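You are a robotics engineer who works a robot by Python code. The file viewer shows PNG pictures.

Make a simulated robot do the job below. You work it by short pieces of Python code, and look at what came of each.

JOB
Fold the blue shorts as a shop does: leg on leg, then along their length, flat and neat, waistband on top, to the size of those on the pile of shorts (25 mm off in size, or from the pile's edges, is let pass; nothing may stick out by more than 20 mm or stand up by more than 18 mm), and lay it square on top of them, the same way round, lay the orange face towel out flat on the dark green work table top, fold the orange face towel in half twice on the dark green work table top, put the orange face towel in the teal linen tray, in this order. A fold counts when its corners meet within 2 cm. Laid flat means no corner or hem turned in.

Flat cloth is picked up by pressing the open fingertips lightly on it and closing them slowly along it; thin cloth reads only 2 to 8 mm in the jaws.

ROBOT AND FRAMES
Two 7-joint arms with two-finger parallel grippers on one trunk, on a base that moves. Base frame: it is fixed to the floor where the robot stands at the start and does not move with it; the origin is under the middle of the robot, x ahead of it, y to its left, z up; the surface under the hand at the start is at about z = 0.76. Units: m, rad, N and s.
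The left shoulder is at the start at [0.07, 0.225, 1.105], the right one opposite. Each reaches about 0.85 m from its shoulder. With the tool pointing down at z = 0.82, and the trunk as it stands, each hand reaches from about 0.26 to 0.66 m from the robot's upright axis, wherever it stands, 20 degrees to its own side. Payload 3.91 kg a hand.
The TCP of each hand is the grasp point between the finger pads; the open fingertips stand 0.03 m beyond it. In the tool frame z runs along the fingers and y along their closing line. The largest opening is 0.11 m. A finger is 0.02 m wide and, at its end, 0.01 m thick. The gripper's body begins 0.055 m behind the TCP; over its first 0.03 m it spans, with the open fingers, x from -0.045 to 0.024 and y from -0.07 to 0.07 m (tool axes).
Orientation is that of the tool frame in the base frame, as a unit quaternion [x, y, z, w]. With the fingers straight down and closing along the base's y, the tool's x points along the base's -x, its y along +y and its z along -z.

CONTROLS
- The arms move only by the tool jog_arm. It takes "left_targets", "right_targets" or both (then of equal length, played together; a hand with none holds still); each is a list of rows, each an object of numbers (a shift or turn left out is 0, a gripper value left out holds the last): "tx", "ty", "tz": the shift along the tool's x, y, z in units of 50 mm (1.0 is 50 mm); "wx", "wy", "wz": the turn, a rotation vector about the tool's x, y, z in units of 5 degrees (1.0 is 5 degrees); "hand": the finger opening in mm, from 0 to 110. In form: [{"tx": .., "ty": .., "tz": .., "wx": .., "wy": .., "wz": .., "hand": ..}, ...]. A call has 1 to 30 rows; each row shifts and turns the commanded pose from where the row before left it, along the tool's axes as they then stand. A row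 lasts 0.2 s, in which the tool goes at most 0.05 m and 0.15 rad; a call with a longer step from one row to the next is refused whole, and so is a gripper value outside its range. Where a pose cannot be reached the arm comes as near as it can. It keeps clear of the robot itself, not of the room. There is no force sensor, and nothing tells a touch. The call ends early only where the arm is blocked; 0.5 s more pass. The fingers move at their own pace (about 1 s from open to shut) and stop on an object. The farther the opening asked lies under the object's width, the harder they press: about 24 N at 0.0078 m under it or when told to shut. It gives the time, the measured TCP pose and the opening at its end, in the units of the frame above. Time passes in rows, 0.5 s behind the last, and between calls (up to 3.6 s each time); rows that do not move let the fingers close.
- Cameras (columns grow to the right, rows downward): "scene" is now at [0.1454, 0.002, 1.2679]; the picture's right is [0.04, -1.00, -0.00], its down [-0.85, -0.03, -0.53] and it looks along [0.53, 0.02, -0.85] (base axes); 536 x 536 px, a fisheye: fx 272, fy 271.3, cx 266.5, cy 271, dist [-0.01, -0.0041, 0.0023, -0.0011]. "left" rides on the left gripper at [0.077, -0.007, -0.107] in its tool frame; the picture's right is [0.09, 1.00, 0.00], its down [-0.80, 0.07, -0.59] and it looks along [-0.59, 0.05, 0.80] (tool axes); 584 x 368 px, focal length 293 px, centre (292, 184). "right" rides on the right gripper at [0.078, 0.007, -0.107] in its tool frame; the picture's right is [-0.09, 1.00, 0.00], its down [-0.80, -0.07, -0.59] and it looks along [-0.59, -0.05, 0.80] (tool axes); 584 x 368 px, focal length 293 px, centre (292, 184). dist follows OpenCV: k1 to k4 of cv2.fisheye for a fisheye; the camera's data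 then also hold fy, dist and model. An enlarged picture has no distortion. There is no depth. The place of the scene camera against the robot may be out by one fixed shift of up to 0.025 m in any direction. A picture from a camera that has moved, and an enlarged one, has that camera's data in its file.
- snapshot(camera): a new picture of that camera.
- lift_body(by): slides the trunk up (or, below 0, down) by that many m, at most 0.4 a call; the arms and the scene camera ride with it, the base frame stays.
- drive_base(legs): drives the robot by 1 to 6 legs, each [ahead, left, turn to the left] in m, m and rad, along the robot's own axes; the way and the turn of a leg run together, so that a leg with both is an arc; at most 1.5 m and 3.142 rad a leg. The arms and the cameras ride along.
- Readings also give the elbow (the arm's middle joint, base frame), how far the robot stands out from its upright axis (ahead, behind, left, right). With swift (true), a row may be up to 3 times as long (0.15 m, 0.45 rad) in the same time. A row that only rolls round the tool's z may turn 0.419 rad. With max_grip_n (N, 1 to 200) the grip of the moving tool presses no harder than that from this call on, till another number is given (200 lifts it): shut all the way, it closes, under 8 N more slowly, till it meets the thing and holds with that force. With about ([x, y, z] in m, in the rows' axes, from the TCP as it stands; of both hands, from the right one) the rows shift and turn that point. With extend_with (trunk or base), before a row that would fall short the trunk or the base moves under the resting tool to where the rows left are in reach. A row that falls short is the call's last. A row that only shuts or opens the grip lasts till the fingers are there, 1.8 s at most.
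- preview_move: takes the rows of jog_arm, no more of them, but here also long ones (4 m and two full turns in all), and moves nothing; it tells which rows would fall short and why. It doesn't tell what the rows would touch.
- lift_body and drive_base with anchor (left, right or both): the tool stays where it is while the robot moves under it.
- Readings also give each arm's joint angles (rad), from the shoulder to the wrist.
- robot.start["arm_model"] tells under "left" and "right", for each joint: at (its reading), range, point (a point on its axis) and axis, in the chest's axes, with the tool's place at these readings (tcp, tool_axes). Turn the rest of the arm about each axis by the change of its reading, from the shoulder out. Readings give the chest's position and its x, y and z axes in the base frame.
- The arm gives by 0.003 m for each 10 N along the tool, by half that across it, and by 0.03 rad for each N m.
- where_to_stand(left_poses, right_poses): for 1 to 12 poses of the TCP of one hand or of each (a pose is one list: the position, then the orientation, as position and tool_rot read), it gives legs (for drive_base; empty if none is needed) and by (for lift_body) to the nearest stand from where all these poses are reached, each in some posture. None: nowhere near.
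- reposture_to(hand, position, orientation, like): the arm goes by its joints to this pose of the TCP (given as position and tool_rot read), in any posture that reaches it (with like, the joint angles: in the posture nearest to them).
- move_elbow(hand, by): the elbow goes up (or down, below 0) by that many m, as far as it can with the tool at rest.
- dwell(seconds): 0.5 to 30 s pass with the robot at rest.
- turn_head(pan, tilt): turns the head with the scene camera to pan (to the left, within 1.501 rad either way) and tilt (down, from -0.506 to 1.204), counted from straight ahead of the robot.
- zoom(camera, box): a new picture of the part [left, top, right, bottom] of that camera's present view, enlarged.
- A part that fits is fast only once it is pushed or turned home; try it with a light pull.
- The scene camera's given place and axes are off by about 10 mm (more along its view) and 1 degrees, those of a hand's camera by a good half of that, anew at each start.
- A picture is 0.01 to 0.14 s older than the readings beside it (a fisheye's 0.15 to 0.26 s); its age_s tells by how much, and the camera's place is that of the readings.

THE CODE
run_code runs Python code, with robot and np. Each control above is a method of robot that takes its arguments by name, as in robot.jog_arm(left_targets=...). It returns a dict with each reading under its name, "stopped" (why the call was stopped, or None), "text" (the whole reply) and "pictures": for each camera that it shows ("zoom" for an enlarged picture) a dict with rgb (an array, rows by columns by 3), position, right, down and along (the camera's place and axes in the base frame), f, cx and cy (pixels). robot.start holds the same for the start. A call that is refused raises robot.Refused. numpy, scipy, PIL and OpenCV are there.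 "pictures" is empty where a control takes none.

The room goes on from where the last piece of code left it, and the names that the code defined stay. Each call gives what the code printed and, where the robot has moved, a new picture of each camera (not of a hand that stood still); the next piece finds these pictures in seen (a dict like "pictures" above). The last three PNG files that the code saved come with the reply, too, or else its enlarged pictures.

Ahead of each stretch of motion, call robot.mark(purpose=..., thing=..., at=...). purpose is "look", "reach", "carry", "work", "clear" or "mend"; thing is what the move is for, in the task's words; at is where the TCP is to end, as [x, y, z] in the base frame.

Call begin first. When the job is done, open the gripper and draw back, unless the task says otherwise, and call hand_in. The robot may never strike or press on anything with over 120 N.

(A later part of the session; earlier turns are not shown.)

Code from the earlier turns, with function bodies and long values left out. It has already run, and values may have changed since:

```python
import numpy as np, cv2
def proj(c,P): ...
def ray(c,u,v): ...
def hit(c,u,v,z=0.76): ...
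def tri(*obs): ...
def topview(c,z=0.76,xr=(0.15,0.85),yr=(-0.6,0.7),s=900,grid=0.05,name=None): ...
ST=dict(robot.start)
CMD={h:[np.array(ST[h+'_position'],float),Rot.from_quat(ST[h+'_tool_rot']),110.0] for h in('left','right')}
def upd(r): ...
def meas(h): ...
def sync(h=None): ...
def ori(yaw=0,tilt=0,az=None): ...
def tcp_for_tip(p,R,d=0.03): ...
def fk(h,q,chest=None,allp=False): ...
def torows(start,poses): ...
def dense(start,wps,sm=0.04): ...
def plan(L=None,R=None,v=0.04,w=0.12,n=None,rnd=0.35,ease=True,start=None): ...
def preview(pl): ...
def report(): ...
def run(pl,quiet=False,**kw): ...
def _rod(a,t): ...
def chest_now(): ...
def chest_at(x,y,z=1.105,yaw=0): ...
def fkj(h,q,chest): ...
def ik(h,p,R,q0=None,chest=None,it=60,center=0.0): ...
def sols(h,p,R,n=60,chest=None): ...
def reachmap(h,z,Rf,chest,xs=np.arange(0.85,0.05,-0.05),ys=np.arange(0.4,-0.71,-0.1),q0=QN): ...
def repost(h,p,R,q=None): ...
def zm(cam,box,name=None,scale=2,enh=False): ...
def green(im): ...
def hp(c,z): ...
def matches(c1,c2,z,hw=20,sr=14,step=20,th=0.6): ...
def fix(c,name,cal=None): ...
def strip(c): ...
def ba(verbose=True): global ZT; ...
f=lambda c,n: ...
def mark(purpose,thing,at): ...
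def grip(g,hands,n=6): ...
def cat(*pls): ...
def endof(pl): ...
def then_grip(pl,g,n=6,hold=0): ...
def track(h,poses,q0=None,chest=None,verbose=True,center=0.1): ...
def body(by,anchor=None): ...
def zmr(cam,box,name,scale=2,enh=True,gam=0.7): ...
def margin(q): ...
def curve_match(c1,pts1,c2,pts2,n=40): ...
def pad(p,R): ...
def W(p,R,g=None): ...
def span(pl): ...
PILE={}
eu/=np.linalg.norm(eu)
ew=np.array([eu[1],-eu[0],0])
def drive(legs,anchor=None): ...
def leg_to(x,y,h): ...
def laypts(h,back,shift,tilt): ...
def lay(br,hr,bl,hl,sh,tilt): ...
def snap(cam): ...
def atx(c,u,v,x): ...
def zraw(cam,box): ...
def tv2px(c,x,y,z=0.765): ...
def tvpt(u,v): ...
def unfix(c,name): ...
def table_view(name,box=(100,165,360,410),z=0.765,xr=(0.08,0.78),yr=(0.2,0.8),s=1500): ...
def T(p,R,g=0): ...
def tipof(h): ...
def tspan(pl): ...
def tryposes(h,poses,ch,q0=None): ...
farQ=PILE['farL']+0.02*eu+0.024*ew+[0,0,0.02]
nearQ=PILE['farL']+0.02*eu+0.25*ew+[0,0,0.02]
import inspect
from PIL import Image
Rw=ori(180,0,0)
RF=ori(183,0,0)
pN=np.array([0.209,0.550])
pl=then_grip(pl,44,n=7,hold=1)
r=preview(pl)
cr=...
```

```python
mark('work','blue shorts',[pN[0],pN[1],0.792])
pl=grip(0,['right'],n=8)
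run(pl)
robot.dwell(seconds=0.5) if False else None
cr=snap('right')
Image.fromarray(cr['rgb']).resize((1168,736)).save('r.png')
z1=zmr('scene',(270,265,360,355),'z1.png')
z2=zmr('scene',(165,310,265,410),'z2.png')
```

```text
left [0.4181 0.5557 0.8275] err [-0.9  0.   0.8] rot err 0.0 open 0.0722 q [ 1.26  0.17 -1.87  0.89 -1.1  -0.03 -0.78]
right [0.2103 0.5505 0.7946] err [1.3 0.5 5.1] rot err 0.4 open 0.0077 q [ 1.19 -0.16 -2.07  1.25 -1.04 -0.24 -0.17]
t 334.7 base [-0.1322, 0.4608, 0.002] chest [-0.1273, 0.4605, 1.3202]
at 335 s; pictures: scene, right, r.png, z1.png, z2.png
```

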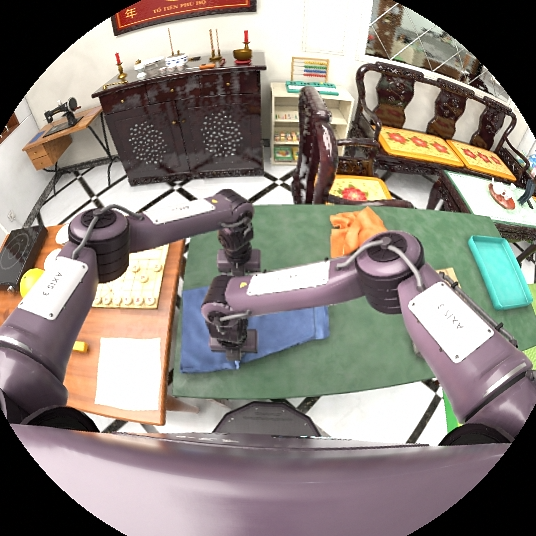

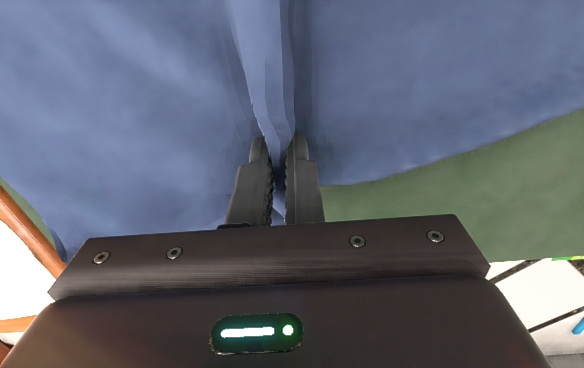

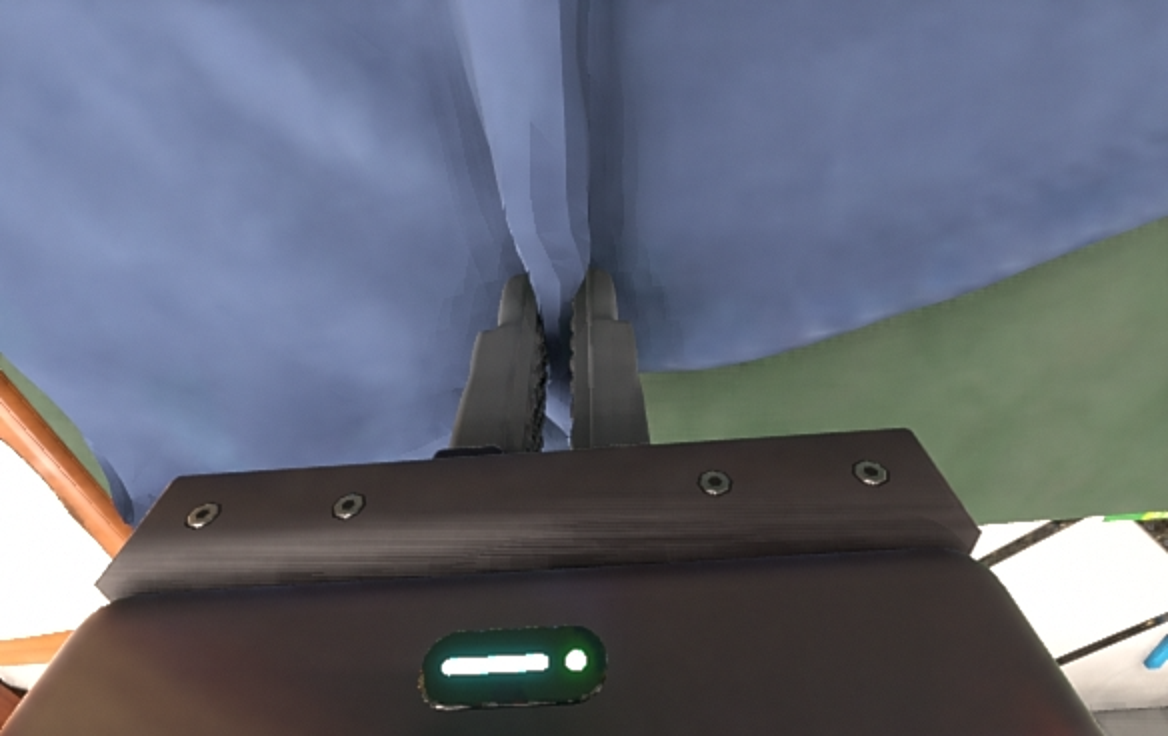

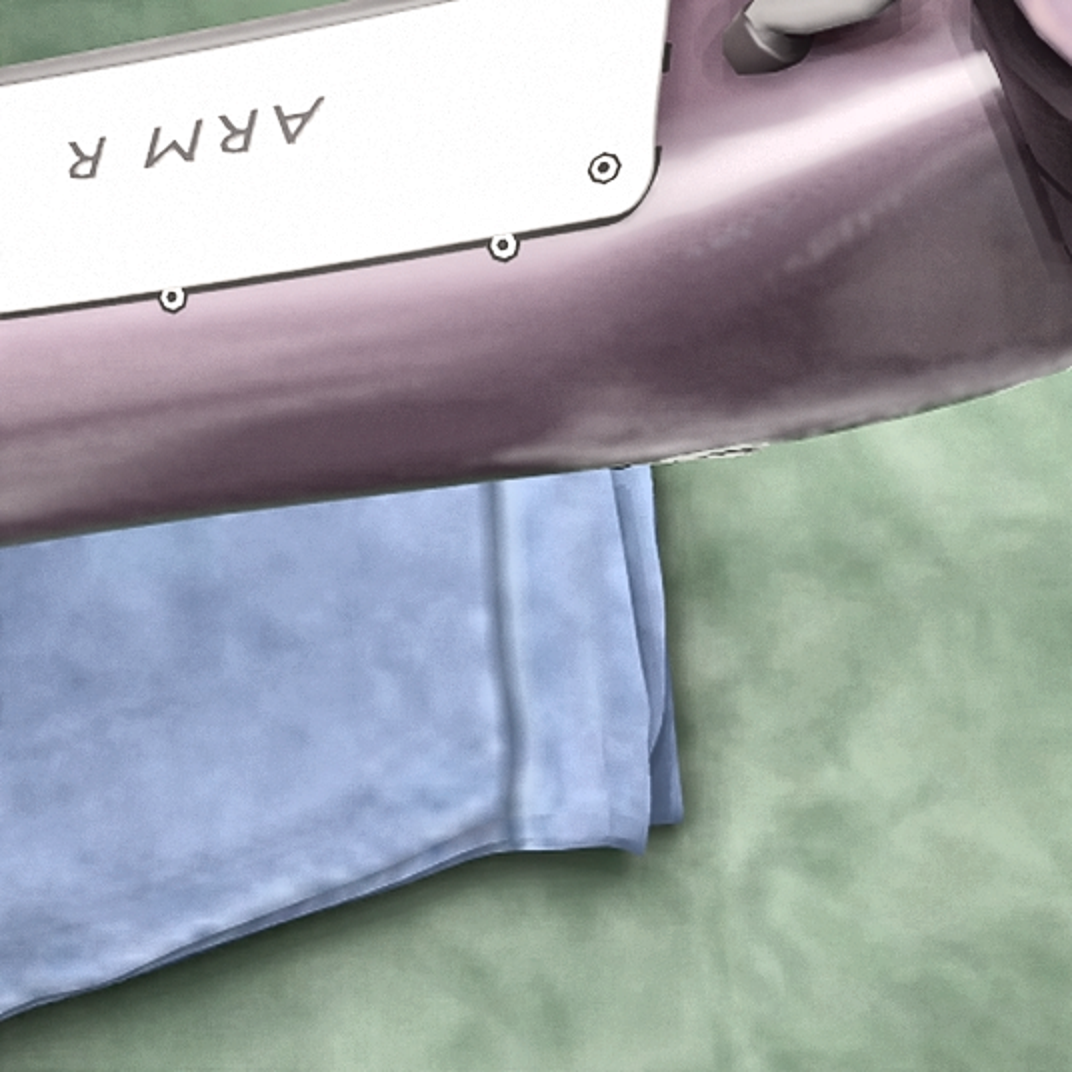

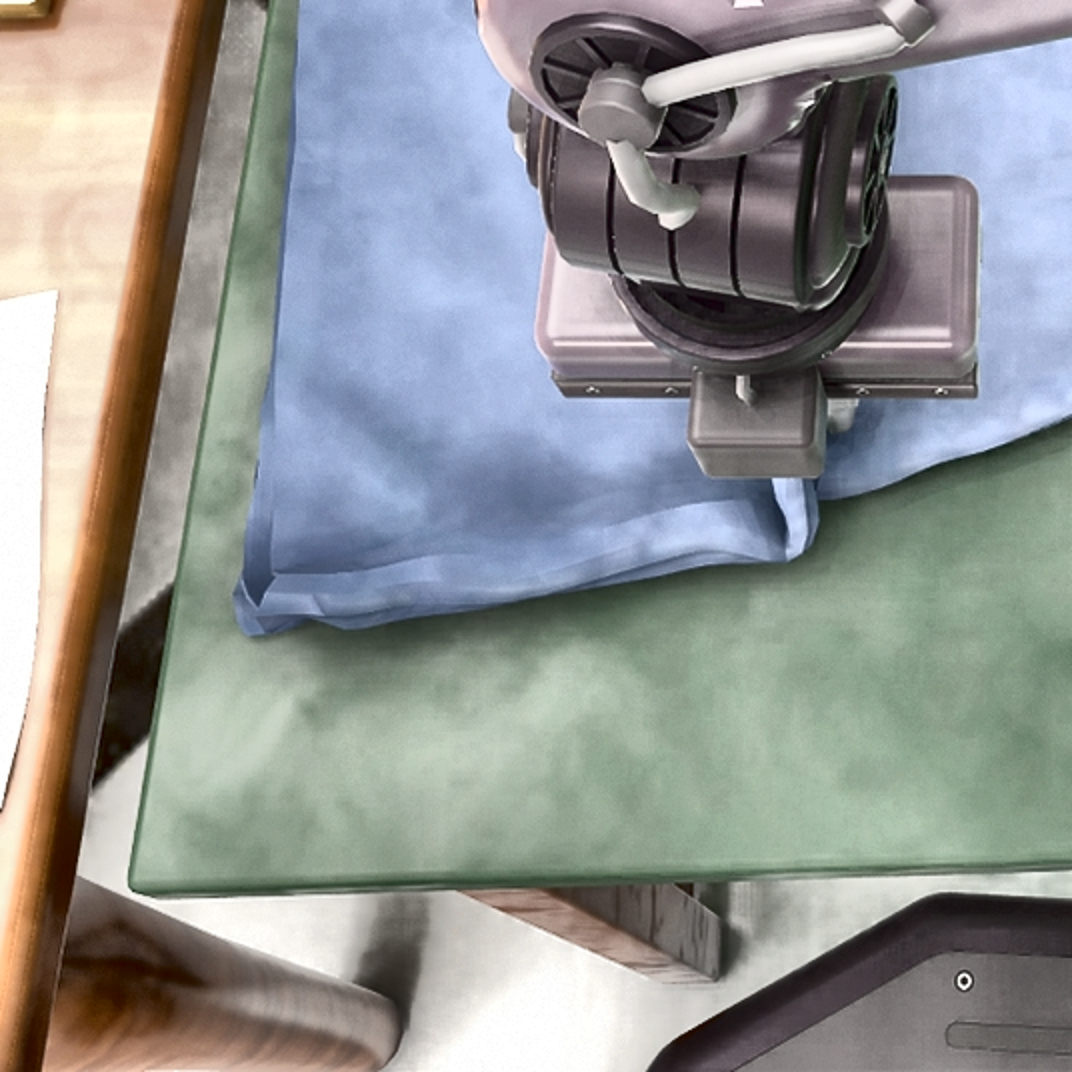

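```python
cl=snap('left')
Image.fromarray(cl['rgb']).resize((1168,736)).save('l.png')
topview(cl,0.768,(0.3,0.5),(0.42,0.76),3000,0.02,'r.png')
table_view('tv.png')
```

```text
at 335 s; pictures: l.png, r.png, tv.png
```

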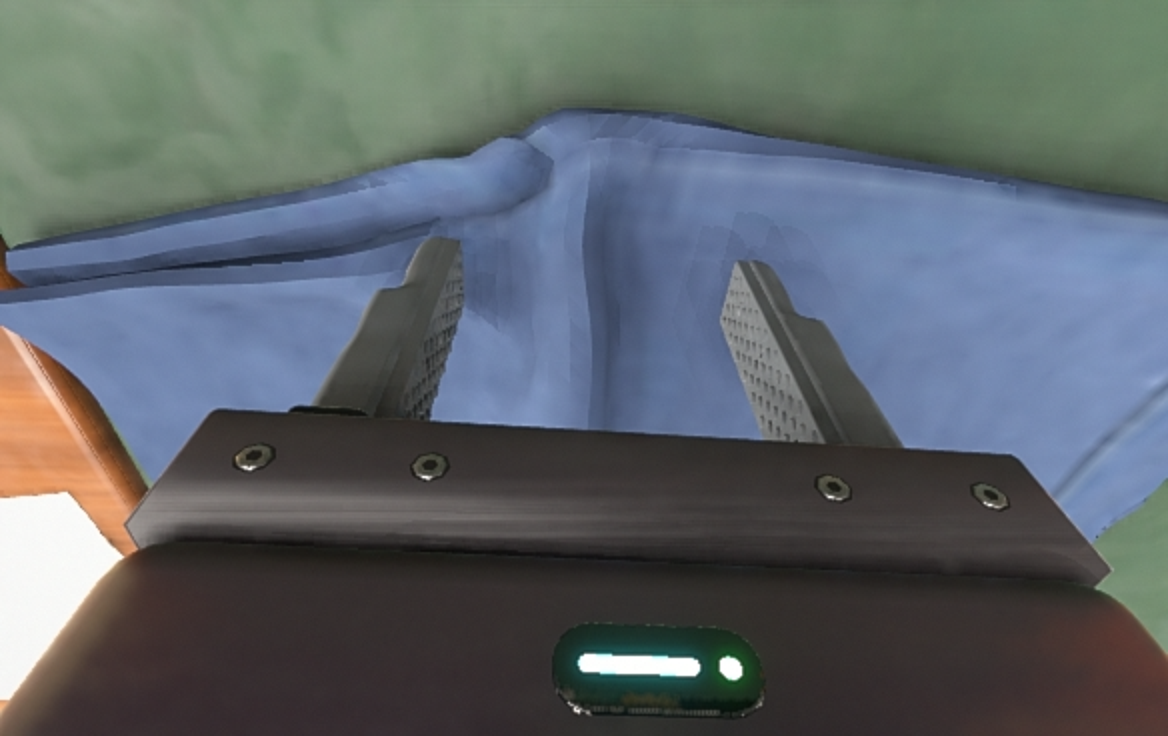

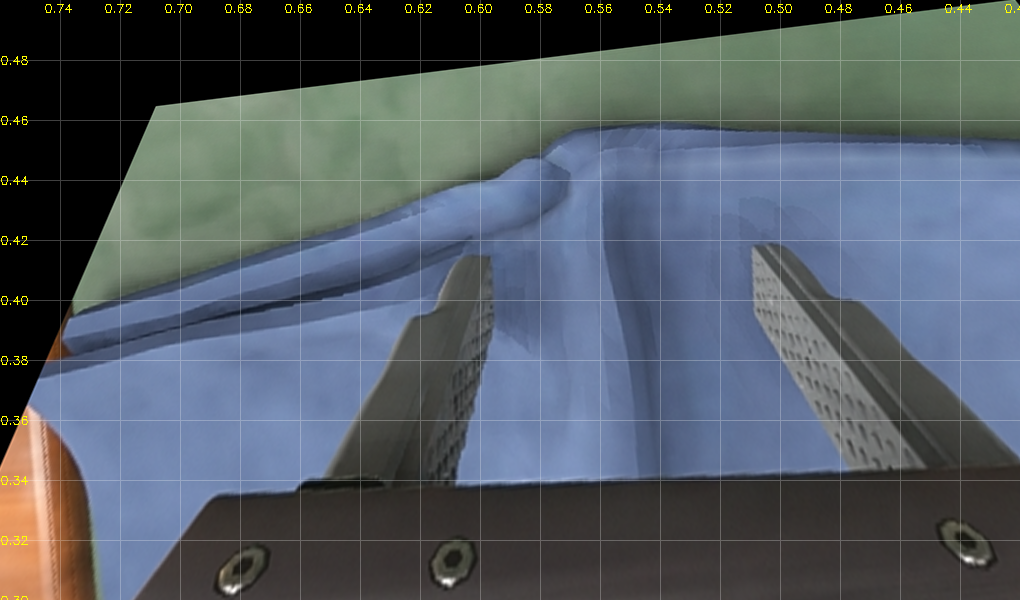

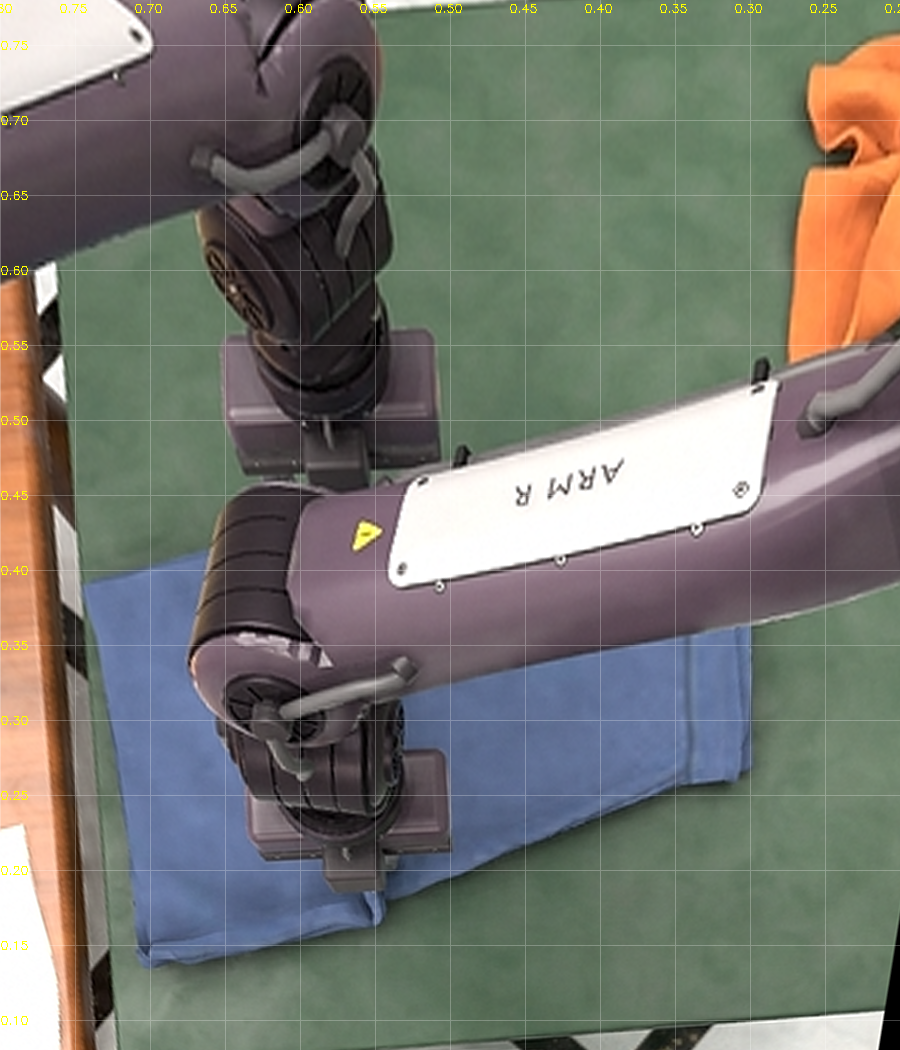

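```python
pF=np.array([0.408,0.559])
mark('reach','blue shorts',[pF[0],pF[1],0.793])
pl=plan(L=[T([pF[0],pF[1],0.785],RF,72),T([pF[0],pF[1],0.7595],RF,72)],v=[0.02,0.008])
pl=then_grip(pl,0,n=14,hold=2)
r=preview(pl)
if 'every row' in r['text']:
    run(pl,max_grip_n=40)
    cl=snap('left')
    Image.fromarray(cl['rgb']).resize((1168,736)).save('l.png')
    table_view('tv.png')
```

```text
22 rows: every row is in reach
left [0.4063 0.5599 0.7942] err [-1.7  0.9  4.7] rot err 0.3 open 0.0099 q [ 1.19  0.16 -1.89  0.84 -1.04 -0.05 -0.79]
right [0.2105 0.5503 0.7943] err [1.5 0.3 4.8] rot err 0.6 open 0.0074 q [ 1.19 -0.16 -2.07  1.25 -1.04 -0.24 -0.17]
t 340.3 base [-0.1322, 0.4608, 0.002] chest [-0.1284, 0.4598, 1.3211]
at 340 s; pictures: scene, left, l.png, tv.png
```

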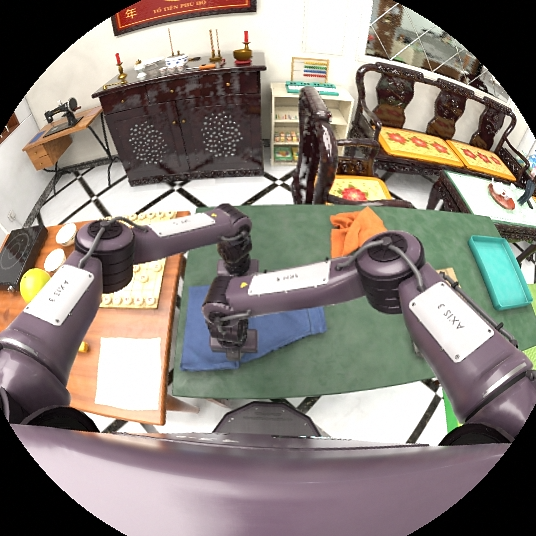

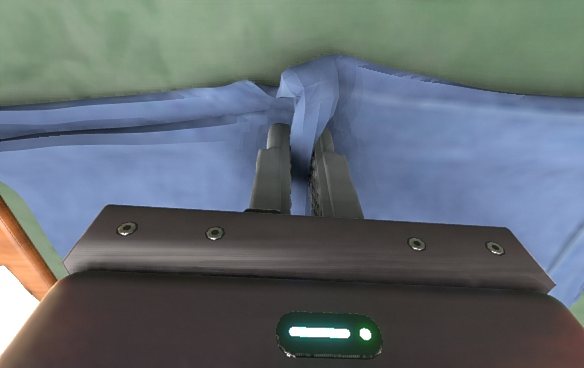

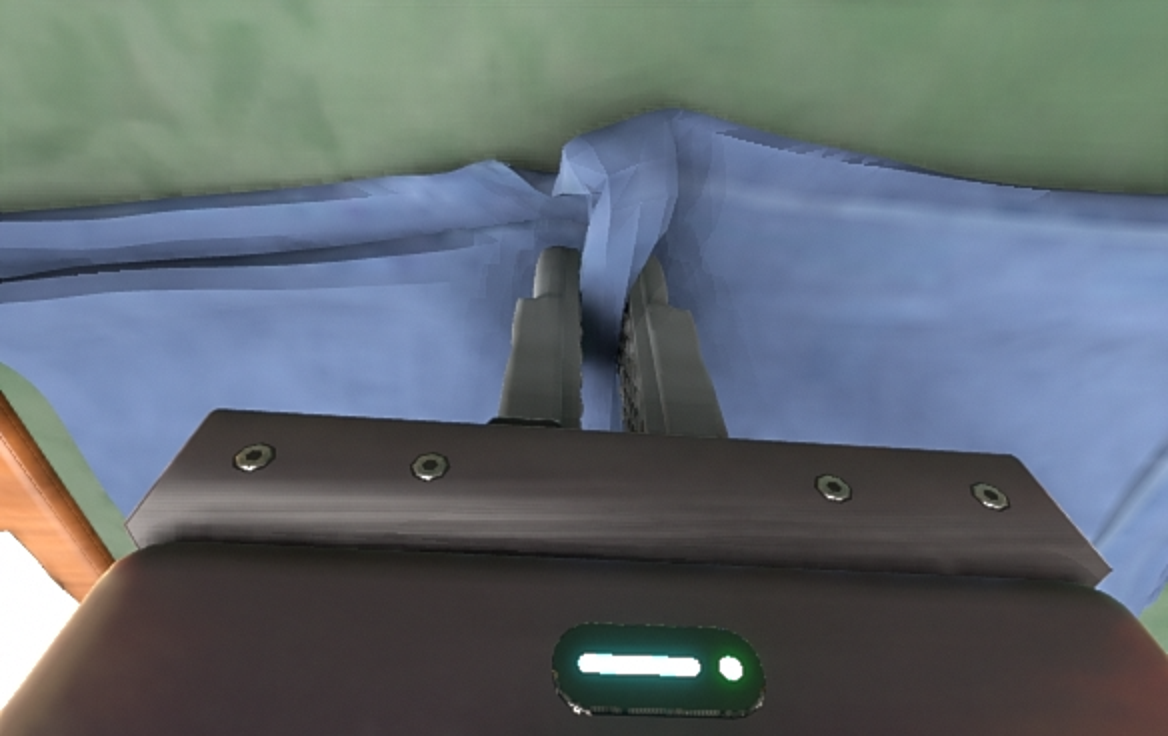

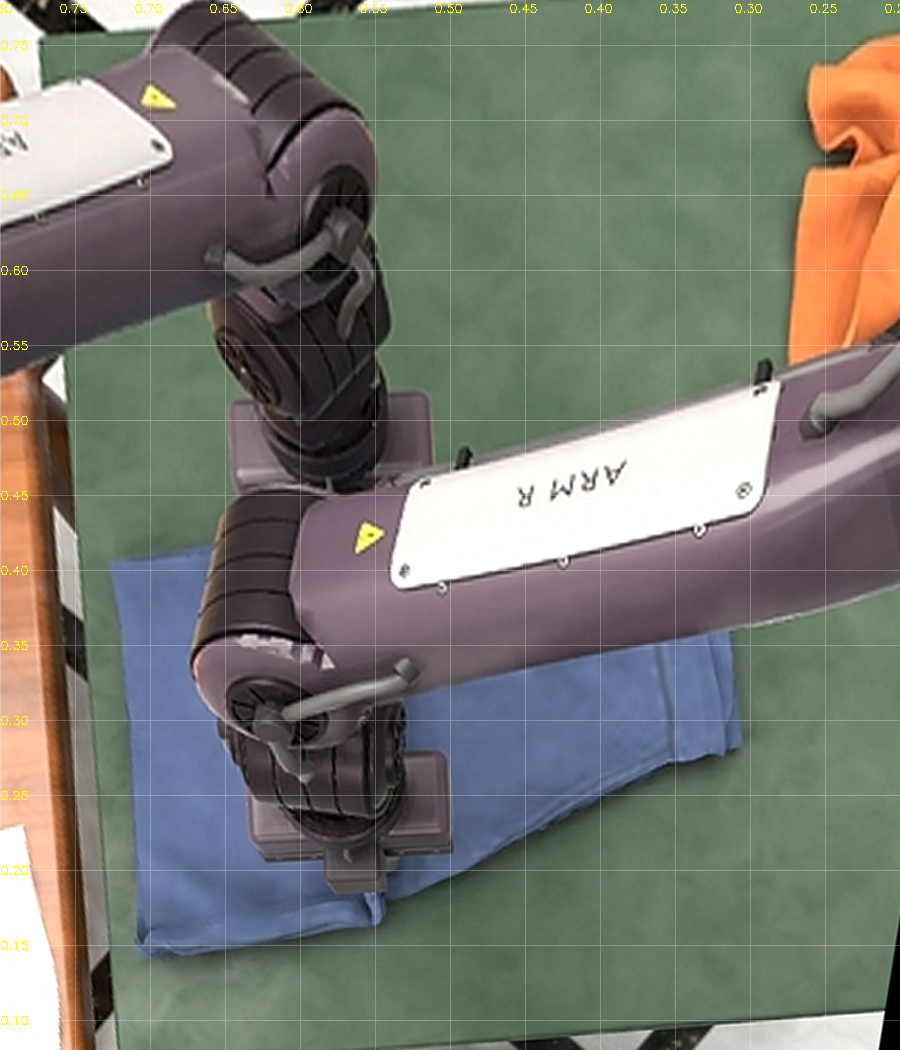

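```python
mark('work','blue shorts',[0.31,0.555,0.92])
pl=plan(L=[T([0.408,0.559,0.885],RF)],R=[T([0.208,0.550,0.885],RF)],v=0.018)
r=preview(pl)
if 'every row' in r['text']:
    run(pl)
    cl=snap('left')
    Image.fromarray(cl['rgb']).resize((1168,736)).save('l.png')
    z2=zmr('scene',(160,250,330,420),'z2.png')
```

```text
8 rows: every row is in reach
left [0.4057 0.5595 0.9163] err [-2.3  0.5  1.3] rot err 0.4 open 0.0072 q [ 1.4   0.34 -1.76  1.22 -1.27 -0.08 -0.63]
right [0.2088 0.5503 0.9161] err [0.8 0.3 1.1] rot err 0.5 open 0.0073 q [ 1.41 -0.08 -1.88  1.56 -1.28 -0.16  0.03]
t 342.4 base [-0.1322, 0.4608, 0.002] chest [-0.1284, 0.4604, 1.3201]
at 343 s; pictures: scene, right, left, l.png, z2.png
```

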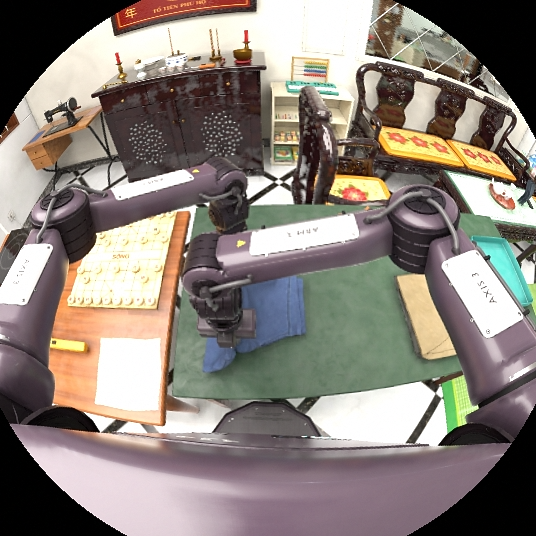

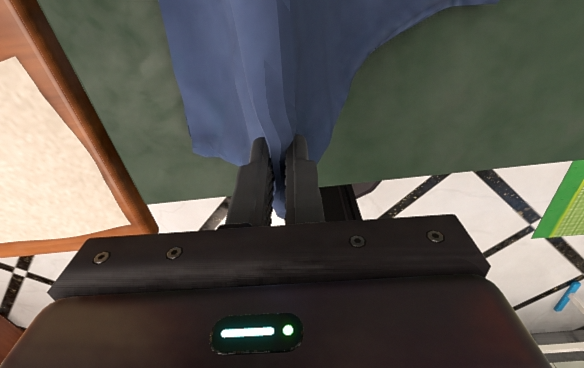

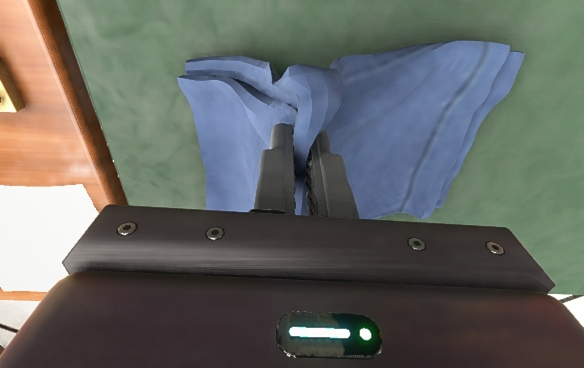

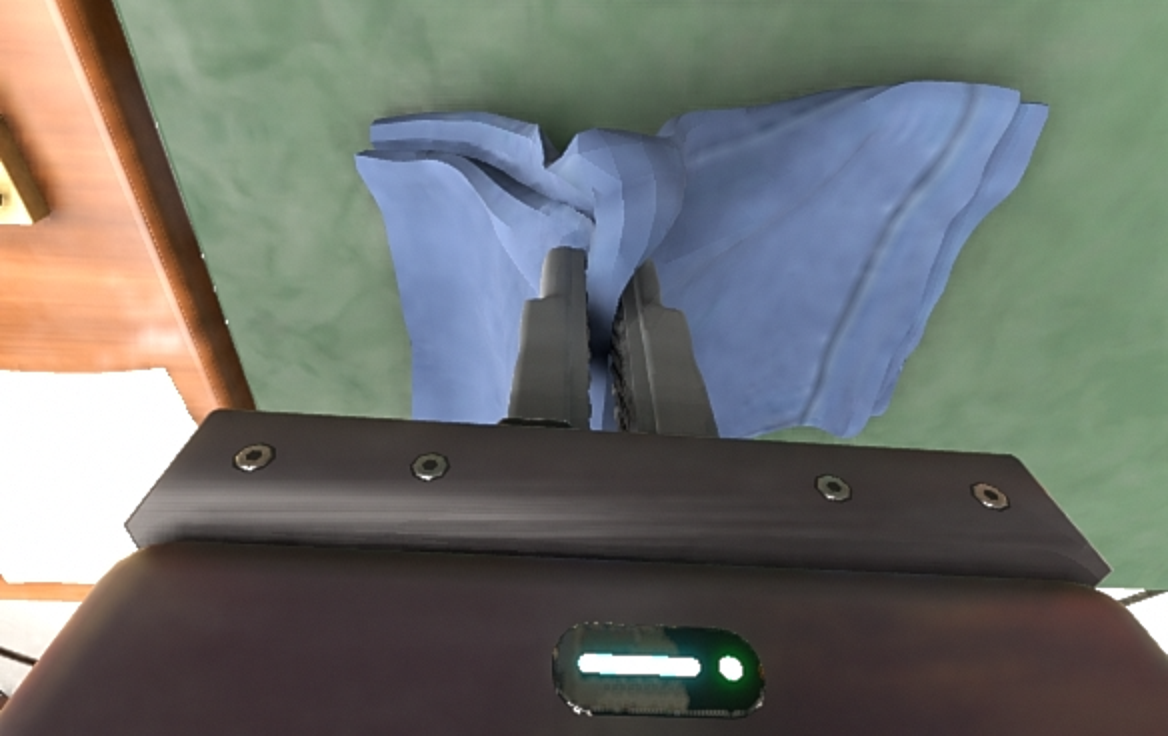

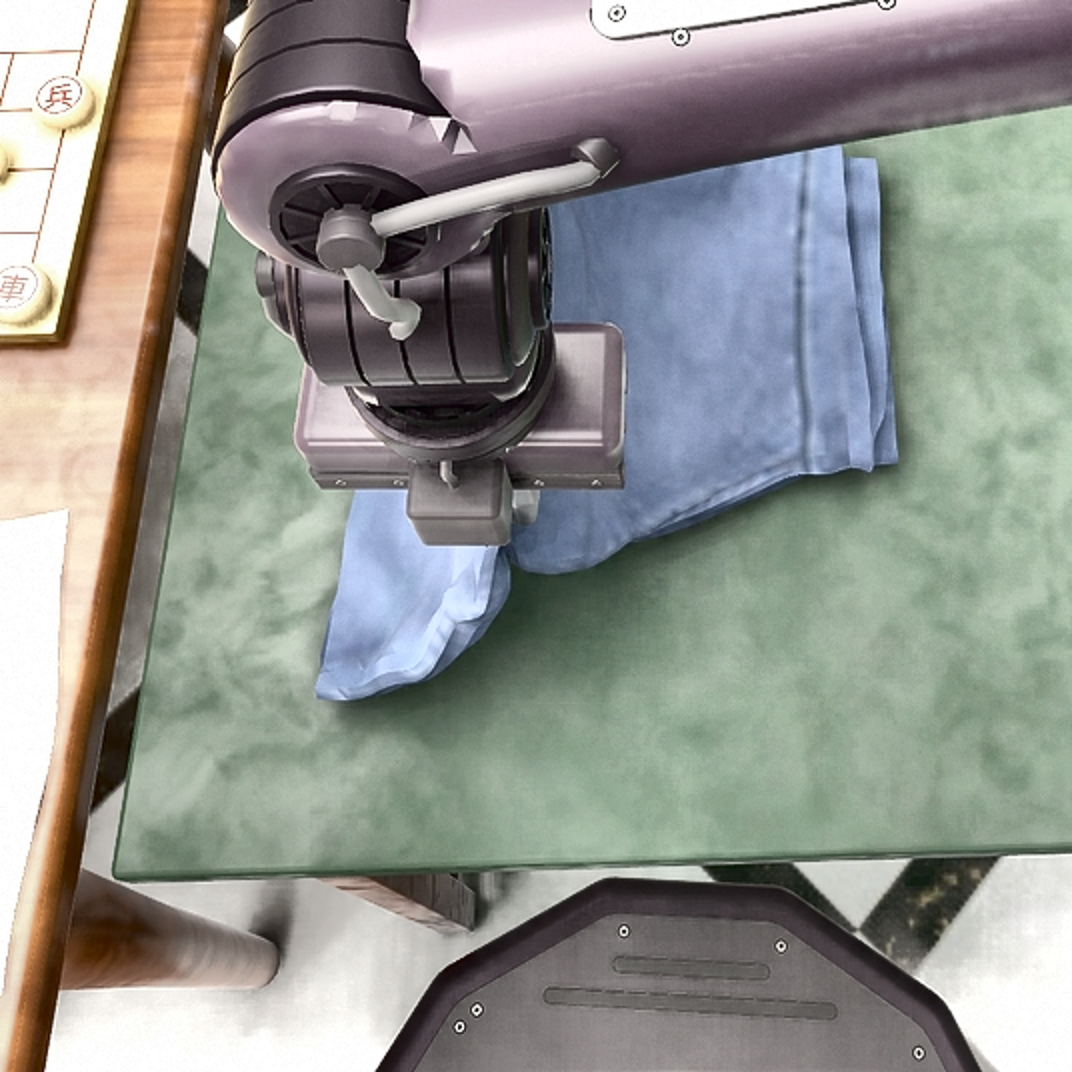

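```python
print(PILE)
print(T(np.zeros(3),np.eye(3),0)); print(W(np.zeros(3),np.eye(3),0))
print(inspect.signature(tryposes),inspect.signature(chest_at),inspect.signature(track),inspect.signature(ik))
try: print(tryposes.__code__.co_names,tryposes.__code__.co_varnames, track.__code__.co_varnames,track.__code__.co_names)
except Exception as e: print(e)
print(eu,ew,farQ,nearQ)
print(CMD['left'])
```

```text
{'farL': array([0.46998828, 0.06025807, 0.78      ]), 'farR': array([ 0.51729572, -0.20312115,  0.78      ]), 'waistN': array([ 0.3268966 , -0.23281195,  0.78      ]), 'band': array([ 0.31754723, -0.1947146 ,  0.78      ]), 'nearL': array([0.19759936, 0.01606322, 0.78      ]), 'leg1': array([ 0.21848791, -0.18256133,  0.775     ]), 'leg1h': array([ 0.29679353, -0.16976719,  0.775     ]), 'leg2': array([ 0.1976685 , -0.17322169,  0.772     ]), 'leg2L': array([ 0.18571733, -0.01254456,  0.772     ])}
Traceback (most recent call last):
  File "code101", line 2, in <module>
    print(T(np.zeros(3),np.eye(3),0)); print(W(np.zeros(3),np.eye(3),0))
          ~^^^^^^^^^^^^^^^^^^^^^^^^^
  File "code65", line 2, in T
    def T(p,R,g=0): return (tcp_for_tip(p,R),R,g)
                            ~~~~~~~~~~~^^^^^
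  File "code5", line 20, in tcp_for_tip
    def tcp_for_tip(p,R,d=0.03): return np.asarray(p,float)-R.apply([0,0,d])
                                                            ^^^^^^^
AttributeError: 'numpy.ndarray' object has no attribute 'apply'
at 343 s; pictures: none, as the robot has not moved
```

```python
from scipy.spatial.transform import Rotation as Rot_
I_=Rot_.identity()
print(T(np.zeros(3),I_,0)); print(W(np.zeros(3),I_,0))
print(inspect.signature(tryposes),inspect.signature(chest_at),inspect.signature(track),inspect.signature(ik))
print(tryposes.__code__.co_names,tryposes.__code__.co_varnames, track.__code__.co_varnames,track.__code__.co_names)
print(eu,ew,farQ,nearQ)
print(CMD['left'])
print(ori(190,36,-72).as_matrix().round(2))
print(ST.keys())
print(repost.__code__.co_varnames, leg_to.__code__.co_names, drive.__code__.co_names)
```

```text
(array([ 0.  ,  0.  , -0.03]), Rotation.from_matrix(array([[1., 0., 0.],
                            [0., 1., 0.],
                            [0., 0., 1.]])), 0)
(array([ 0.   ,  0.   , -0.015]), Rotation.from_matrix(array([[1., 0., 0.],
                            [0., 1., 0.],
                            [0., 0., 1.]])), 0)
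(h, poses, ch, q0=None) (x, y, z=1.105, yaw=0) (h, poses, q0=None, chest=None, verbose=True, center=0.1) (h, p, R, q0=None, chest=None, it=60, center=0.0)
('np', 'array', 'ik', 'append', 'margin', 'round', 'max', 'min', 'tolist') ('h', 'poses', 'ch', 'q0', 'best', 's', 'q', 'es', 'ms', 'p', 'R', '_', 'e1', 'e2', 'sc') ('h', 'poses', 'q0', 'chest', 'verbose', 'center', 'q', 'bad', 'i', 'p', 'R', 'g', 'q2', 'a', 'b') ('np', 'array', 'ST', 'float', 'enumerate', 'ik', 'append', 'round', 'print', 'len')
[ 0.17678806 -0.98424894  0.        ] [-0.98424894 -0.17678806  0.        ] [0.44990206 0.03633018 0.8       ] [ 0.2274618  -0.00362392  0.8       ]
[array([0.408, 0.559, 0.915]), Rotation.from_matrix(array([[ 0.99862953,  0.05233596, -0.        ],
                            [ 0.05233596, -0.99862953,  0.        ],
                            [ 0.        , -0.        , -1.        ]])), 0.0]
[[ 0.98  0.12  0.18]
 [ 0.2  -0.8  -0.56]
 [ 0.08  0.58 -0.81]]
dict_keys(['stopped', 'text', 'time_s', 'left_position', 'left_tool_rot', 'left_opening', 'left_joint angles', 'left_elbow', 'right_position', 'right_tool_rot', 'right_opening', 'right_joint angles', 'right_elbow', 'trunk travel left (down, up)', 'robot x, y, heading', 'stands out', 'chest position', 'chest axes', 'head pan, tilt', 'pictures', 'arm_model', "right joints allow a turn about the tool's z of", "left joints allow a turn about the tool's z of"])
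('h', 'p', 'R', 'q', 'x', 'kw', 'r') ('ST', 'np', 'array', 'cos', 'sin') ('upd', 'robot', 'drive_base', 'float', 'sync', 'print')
at 343 s; pictures: none, as the robot has not moved
```

```python
P0=PILE['farL'].copy()
def PU(u,w,z): 
    q=P0+u*eu+w*ew; q[2]=z; return q
def lay_poses(w,tilt,az=-80,yaw=190):
    out=[]
    for (u,z,tl) in [(0.28,1.06,tilt*0.6),(0.2,0.98,tilt*0.8),(0.11,0.89,tilt),(0.03,0.80,tilt),(-0.03,0.84,tilt)]:
        Rr=ori(yaw,tl,az); out.append((tcp_for_tip(PU(u,w,z),Rr),Rr))
    return out
import itertools,time
t0=time.time()
res=[]
for (x,y,h) in [(-0.1,0.1,0),(-0.1,0.2,-0.3),(-0.08,0.25,-0.5),(-0.06,0.28,-0.75),(-0.05,0.35,-0.9),(-0.1,0.0,0),(-0.03,0.15,-0.4)]:
  for z in (1.22,1.32):
    for tilt in (40,50):
        ch=chest_at(x,y,z,h)
        a=tryposes('left',lay_poses(0.042,tilt),ch,q0=ST['left_joint angles']); b=tryposes('right',lay_poses(0.242,tilt),ch,q0=ST['right_joint angles'])
        print((x,y,h),z,tilt,'L',a,'R',b)
print(time.time()-t0)
```

```text
Traceback (most recent call last):
  File "code103", line 16, in <module>
    a=tryposes('left',lay_poses(0.042,tilt),ch,q0=ST['left_joint angles']); b=tryposes('right',lay_poses(0.242,tilt),ch,q0=ST['right_joint angles'])
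  File "code80", line 7, in tryposes
    for p,R,_ in poses:
        ^^^^^
ValueError: not enough values to unpack (expected 3, got 2)
at 343 s; pictures: none, as the robot has not moved
```

```python
def lay_poses(w,tilt,az=-80,yaw=190):
    out=[]
    for (u,z,tl) in [(0.28,1.06,tilt*0.6),(0.2,0.98,tilt*0.8),(0.11,0.89,tilt),(0.03,0.80,tilt),(-0.03,0.84,tilt)]:
        Rr=ori(yaw,tl,az); out.append((tcp_for_tip(PU(u,w,z),Rr),Rr,0))
    return out
t0=time.time()
for (x,y,h) in [(-0.1,0.1,0),(-0.1,0.2,-0.3),(-0.08,0.25,-0.5),(-0.06,0.28,-0.75),(-0.05,0.35,-0.9),(-0.03,0.15,-0.4)]:
  for z in (1.22,1.32):
    for tilt in (45,):
        ch=chest_at(x,y,z,h)
        a=tryposes('left',lay_poses(0.042,tilt),ch,q0=ST['left_joint angles']); b=tryposes('right',lay_poses(0.242,tilt),ch,q0=ST['right_joint angles'])
        print((x,y,h),z,tilt,'L',a,'R',b)
print(time.time()-t0)
```

```text
(-0.1, 0.1, 0) 1.22 45 L ((np.float64(0.071), -0.02), [1.2, 0.7, -1.6, 1.6, -0.6, 0.1, -0.6]) R ((np.float64(0.047), -0.02), [1.8, -0.4, -2.3, 1.7, -1.4, 0.3, 0.2])
(-0.1, 0.1, 0) 1.32 45 L ((np.float64(0.073), -0.02), [1.0, 0.5, -1.5, 1.3, -0.6, 0.1, -0.8]) R ((np.float64(0.053), -0.02), [1.4, -0.4, -2.4, 1.4, -1.4, 0.1, 0.1])
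(-0.1, 0.2, -0.3) 1.22 45 L ((np.float64(0.052), -0.02), [1.1, 0.8, -1.6, 1.7, -0.5, -0.1, -0.4]) R ((np.float64(0.044), -0.02), [1.8, -0.4, -2.3, 1.8, -1.4, 0.1, -0.0])
(-0.1, 0.2, -0.3) 1.32 45 L ((np.float64(0.055), -0.02), [0.9, 0.7, -1.6, 1.5, -0.4, -0.0, -0.6]) R ((np.float64(0.047), -0.02), [1.4, -0.4, -2.4, 1.5, -1.4, -0.1, -0.1])
(-0.08, 0.25, -0.5) 1.22 45 L ((np.float64(0.01), -0.02), [1.1, 1.0, -1.6, 1.9, -0.4, -0.2, -0.3]) R ((np.float64(0.047), -0.02), [1.8, -0.4, -2.2, 1.8, -1.4, -0.0, -0.1])
(-0.08, 0.25, -0.5) 1.32 45 L ((np.float64(0.012), -0.02), [0.9, 0.9, -1.6, 1.6, -0.3, -0.1, -0.5]) R ((np.float64(0.048), -0.02), [1.4, -0.4, -2.4, 1.5, -1.4, -0.3, -0.2])
(-0.06, 0.28, -0.75) 1.22 45 L ((np.float64(0.0), -0.33), [0.9, 1.3, -1.5, 2.1, -0.3, -0.3, -0.3]) R ((np.float64(0.064), -0.02), [1.8, -0.4, -2.2, 1.8, -1.4, -0.2, -0.3])
(-0.06, 0.28, -0.75) 1.32 45 L ((np.float64(0.0), -0.38), [0.7, 1.1, -1.5, 1.8, -0.1, -0.2, -0.5]) R ((np.float64(0.058), -0.02), [1.3, -0.4, -2.3, 1.4, -1.4, -0.5, -0.5])
(-0.05, 0.35, -0.9) 1.22 45 L ((np.float64(0.0), -0.21), [0.9, 1.3, -1.5, 2.1, -0.3, -0.4, -0.2]) R ((np.float64(0.035), -0.02), [1.7, -0.4, -2.2, 1.7, -1.4, -0.4, -0.5])
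(-0.05, 0.35, -0.9) 1.32 45 L ((np.float64(0.0), -0.26), [0.7, 1.1, -1.5, 1.8, -0.0, -0.3, -0.4]) R ((np.float64(0.0), -0.05), [0.6, 0.1, -1.4, 1.4, -1.0, -1.8, -1.9])
(-0.03, 0.15, -0.4) 1.22 45 L ((np.float64(0.0), -0.34), [0.9, 1.2, -1.5, 2.1, -0.4, -0.2, -0.5]) R ((np.float64(0.1), -0.02), [1.8, -0.4, -2.1, 1.9, -1.4, 0.1, 0.1])
(-0.03, 0.15, -0.4) 1.32 45 L ((np.float64(0.0), -0.36), [0.7, 1.1, -1.5, 1.8, -0.3, -0.1, -0.7]) R ((np.float64(0.101), -0.02), [1.4, -0.4, -2.3, 1.6, -1.4, -0.2, -0.0])
2.9609382152557373
at 343 s; pictures: none, as the robot has not moved
```

```python
am=robot.start['arm_model']
for h in ('left','right'):
    js=am[h]
    print(h,type(js), [ (np.round(j['range'],2).tolist()) for j in (js['joints'] if isinstance(js,dict) and 'joints' in js else js)] if True else '')
```

```text
Traceback (most recent call last):
  File "code105", line 4, in <module>
    print(h,type(js), [ (np.round(j['range'],2).tolist()) for j in (js['joints'] if isinstance(js,dict) and 'joints' in js else js)] if True else '')
                                  ~^^^^^^^^^
TypeError: string indices must be integers, not 'str'
at 343 s; pictures: none, as the robot has not moved
```

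```python
def lay_poses(w,tilt,az=-80,yaw=190,t0=0.3):
    out=[]
    for (u,z,tl) in [(0.27,1.04,tilt*t0),(0.2,0.98,tilt*(t0+1)/2),(0.11,0.89,tilt),(0.03,0.80,tilt),(-0.02,0.83,tilt)]:
        Rr=ori(yaw,tl,az); out.append((tcp_for_tip(PU(u,w,z),Rr),Rr,0))
    return out
for (x,y,h) in [(-0.06,0.28,-0.75),(-0.08,0.33,-0.75),(-0.07,0.38,-0.75),(-0.05,0.35,-0.9),(-0.1,0.35,-0.6),(-0.04,0.40,-1.0)]:
  for z in (1.25,1.35):
    for tilt in (35,42):
        ch=chest_at(x,y,z,h)
        a=tryposes('left',lay_poses(0.042,tilt),ch,q0=ST['left_joint angles']); b=tryposes('right',lay_poses(0.242,tilt),ch,q0=ST['right_joint angles'])
        print((x,y,h),z,tilt,'L',np.round(a[0],3),a[1],'R',np.round(b[0],3),b[1])
```

```text
(-0.06, 0.28, -0.75) 1.25 35 L [ 0.043 -0.02 ] [1.0, 1.1, -1.6, 1.9, -0.5, -0.4, -0.2] R [ 0.011 -0.02 ] [1.6, -0.4, -2.2, 1.6, -1.4, -0.3, -0.4]
(-0.06, 0.28, -0.75) 1.25 42 L [ 0.031 -0.02 ] [0.9, 1.2, -1.5, 2.0, -0.3, -0.3, -0.3] R [ 0.044 -0.02 ] [1.6, -0.4, -2.2, 1.7, -1.4, -0.3, -0.4]
(-0.06, 0.28, -0.75) 1.35 35 L [ 0.04 -0.02] [0.8, 1.0, -1.5, 1.7, -0.3, -0.3, -0.4] R [ 0.   -0.02] [1.2, -0.4, -2.3, 1.3, -1.4, -0.6, -0.6]
(-0.06, 0.28, -0.75) 1.35 42 L [ 0.029 -0.02 ] [0.7, 1.0, -1.5, 1.7, -0.1, -0.2, -0.5] R [ 0.029 -0.02 ] [1.2, -0.4, -2.3, 1.2, -1.4, -0.6, -0.6]
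(-0.08, 0.33, -0.75) 1.25 35 L [ 0.106 -0.02 ] [1.1, 1.0, -1.6, 1.8, -0.6, -0.3, -0.1] R [ 0.   -0.04] [1.6, -0.3, -2.2, 1.6, -1.4, -0.3, -0.6]
(-0.08, 0.33, -0.75) 1.25 42 L [ 0.092 -0.02 ] [1.0, 1.0, -1.6, 1.8, -0.4, -0.3, -0.2] R [ 0.013 -0.02 ] [1.6, -0.4, -2.3, 1.5, -1.4, -0.3, -0.5]
(-0.08, 0.33, -0.75) 1.35 35 L [ 0.1  -0.02] [0.9, 0.8, -1.5, 1.5, -0.4, -0.3, -0.3] R [ 0.   -0.02] [1.1, -0.2, -2.1, 1.2, -1.4, -0.8, -0.9]
(-0.08, 0.33, -0.75) 1.35 42 L [ 0.088 -0.02 ] [0.8, 0.9, -1.5, 1.5, -0.2, -0.2, -0.4] R [ 0.   -0.07] [0.6, 0.1, -1.4, 1.3, -1.0, -1.7, -1.8]
(-0.07, 0.38, -0.75) 1.25 35 L [ 0.158 -0.02 ] [1.1, 0.8, -1.6, 1.7, -0.6, -0.3, -0.1] R [ 0.   -0.07] [1.6, -0.1, -2.2, 1.6, -1.4, -0.4, -0.6]
(-0.07, 0.38, -0.75) 1.25 42 L [ 0.141 -0.02 ] [1.0, 0.9, -1.5, 1.7, -0.4, -0.4, -0.2] R [ 0.   -0.02] [1.6, -0.3, -2.3, 1.6, -1.4, -0.4, -0.5]
(-0.07, 0.38, -0.75) 1.35 35 L [ 0.146 -0.02 ] [1.0, 0.1, -0.7, 0.1, -0.9, -0.1, -1.3] R [ 0.   -0.02] [0.8, 0.1, -1.5, 1.3, -1.4, -1.3, -1.3]
(-0.07, 0.38, -0.75) 1.35 42 L [ 0.134 -0.02 ] [0.8, 0.7, -1.6, 1.4, -0.2, -0.3, -0.4] R [ 0.   -0.15] [0.7, 0.2, -1.4, 1.3, -1.1, -1.6, -1.7]
(-0.05, 0.35, -0.9) 1.25 35 L [ 0.069 -0.02 ] [1.0, 1.1, -1.6, 1.9, -0.5, -0.4, -0.1] R [ 0.   -0.04] [1.6, -0.3, -2.2, 1.6, -1.4, -0.4, -0.7]
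(-0.05, 0.35, -0.9) 1.25 42 L [ 0.056 -0.02 ] [0.9, 1.2, -1.6, 1.9, -0.3, -0.4, -0.2] R [ 0.015 -0.02 ] [1.6, -0.4, -2.3, 1.6, -1.4, -0.4, -0.6]
(-0.05, 0.35, -0.9) 1.35 35 L [ 0.064 -0.02 ] [0.8, 1.0, -1.5, 1.7, -0.3, -0.4, -0.3] R [ 0.   -0.15] [0.7, 0.0, -1.4, 1.3, -1.3, -1.5, -1.6]
(-0.05, 0.35, -0.9) 1.35 42 L [ 0.055 -0.02 ] [0.7, 1.0, -1.5, 1.7, -0.1, -0.3, -0.4] R [ 0.   -0.13] [0.7, 0.0, -1.5, 1.3, -1.1, -1.6, -1.8]
(-0.1, 0.35, -0.6) 1.25 35 L [ 0.136 -0.02 ] [1.2, 0.7, -1.6, 1.5, -0.6, -0.2, -0.2] R [ 0.   -0.07] [1.6, -0.1, -2.3, 1.6, -1.4, -0.3, -0.5]
(-0.1, 0.35, -0.6) 1.25 42 L [ 0.127 -0.02 ] [1.1, 0.7, -1.5, 1.6, -0.5, -0.2, -0.3] R [ 0.   -0.02] [1.6, -0.3, -2.3, 1.6, -1.4, -0.3, -0.4]
(-0.1, 0.35, -0.6) 1.35 35 L [ 0.141 -0.02 ] [1.0, 0.5, -1.6, 1.3, -0.5, -0.2, -0.3] R [ 0.   -0.02] [1.2, -0.0, -2.0, 1.3, -1.4, -0.8, -0.8]
(-0.1, 0.35, -0.6) 1.35 42 L [ 0.132 -0.02 ] [0.9, 0.6, -1.6, 1.3, -0.3, -0.1, -0.4] R [ 0.   -0.08] [0.6, 0.2, -1.2, 1.3, -1.1, -1.7, -1.7]
(-0.04, 0.4, -1.0) 1.25 35 L [ 0.079 -0.02 ] [1.0, 1.1, -1.5, 1.9, -0.5, -0.5, 0.0] R [ 0.025 -0.02 ] [1.5, -0.2, -2.1, 1.5, -1.4, -0.5, -0.9]
(-0.04, 0.4, -1.0) 1.25 42 L [ 0.076 -0.02 ] [0.9, 1.2, -1.6, 1.9, -0.3, -0.5, -0.1] R [ 0.011 -0.02 ] [1.5, -0.3, -2.2, 1.5, -1.4, -0.5, -0.8]
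(-0.04, 0.4, -1.0) 1.35 35 L [ 0.084 -0.02 ] [0.8, 1.0, -1.5, 1.6, -0.3, -0.4, -0.2] R [ 0.019 -0.02 ] [0.8, 0.0, -1.6, 1.3, -1.1, -1.3, -1.8]
(-0.04, 0.4, -1.0) 1.35 42 L [ 0.075 -0.02 ] [0.7, 1.0, -1.5, 1.6, -0.1, -0.4, -0.3] R [ 0.008 -0.02 ] [0.8, 0.0, -1.6, 1.3, -1.0, -1.4, -1.8]
at 343 s; pictures: none, as the robot has not moved
```

```python
mark('work','blue shorts',[0.31,0.53,1.10])
RF2=ori(186,0,0)
pl=plan(L=[T([0.408,0.555,0.99],RF),T([0.402,0.535,1.065],RF2)],R=[T([0.208,0.546,0.99],RF),T([0.203,0.515,1.065],RF2)],v=0.025)
r=preview(pl)
if 'every row' in r['text']:
    run(pl)
    cl=snap('left')
    Image.fromarray(cl['rgb']).resize((1168,736)).save('l.png')
    z2=zmr('scene',(140,230,330,420),'z2.png')
print(ST['stands out'])
```

```text
9 rows: every row is in reach
left [0.3973 0.533  1.0943] err [-4.7 -2.  -0.7] rot err 0.4 open 0.0072 q [ 1.97  0.28 -2.03  1.48 -1.26  0.4  -0.29]
right [0.2029 0.5166 1.0961] err [-0.1  1.6  1.1] rot err 0.6 open 0.0073 q [ 2.    0.06 -1.79  1.94 -1.23  0.33  0.22]
t 344.9 base [-0.1322, 0.4608, 0.002] chest [-0.127, 0.4599, 1.3202]
[0.634, 0.265, 0.367, 0.291]
at 346 s; pictures: scene, right, left, l.png, z2.png
```

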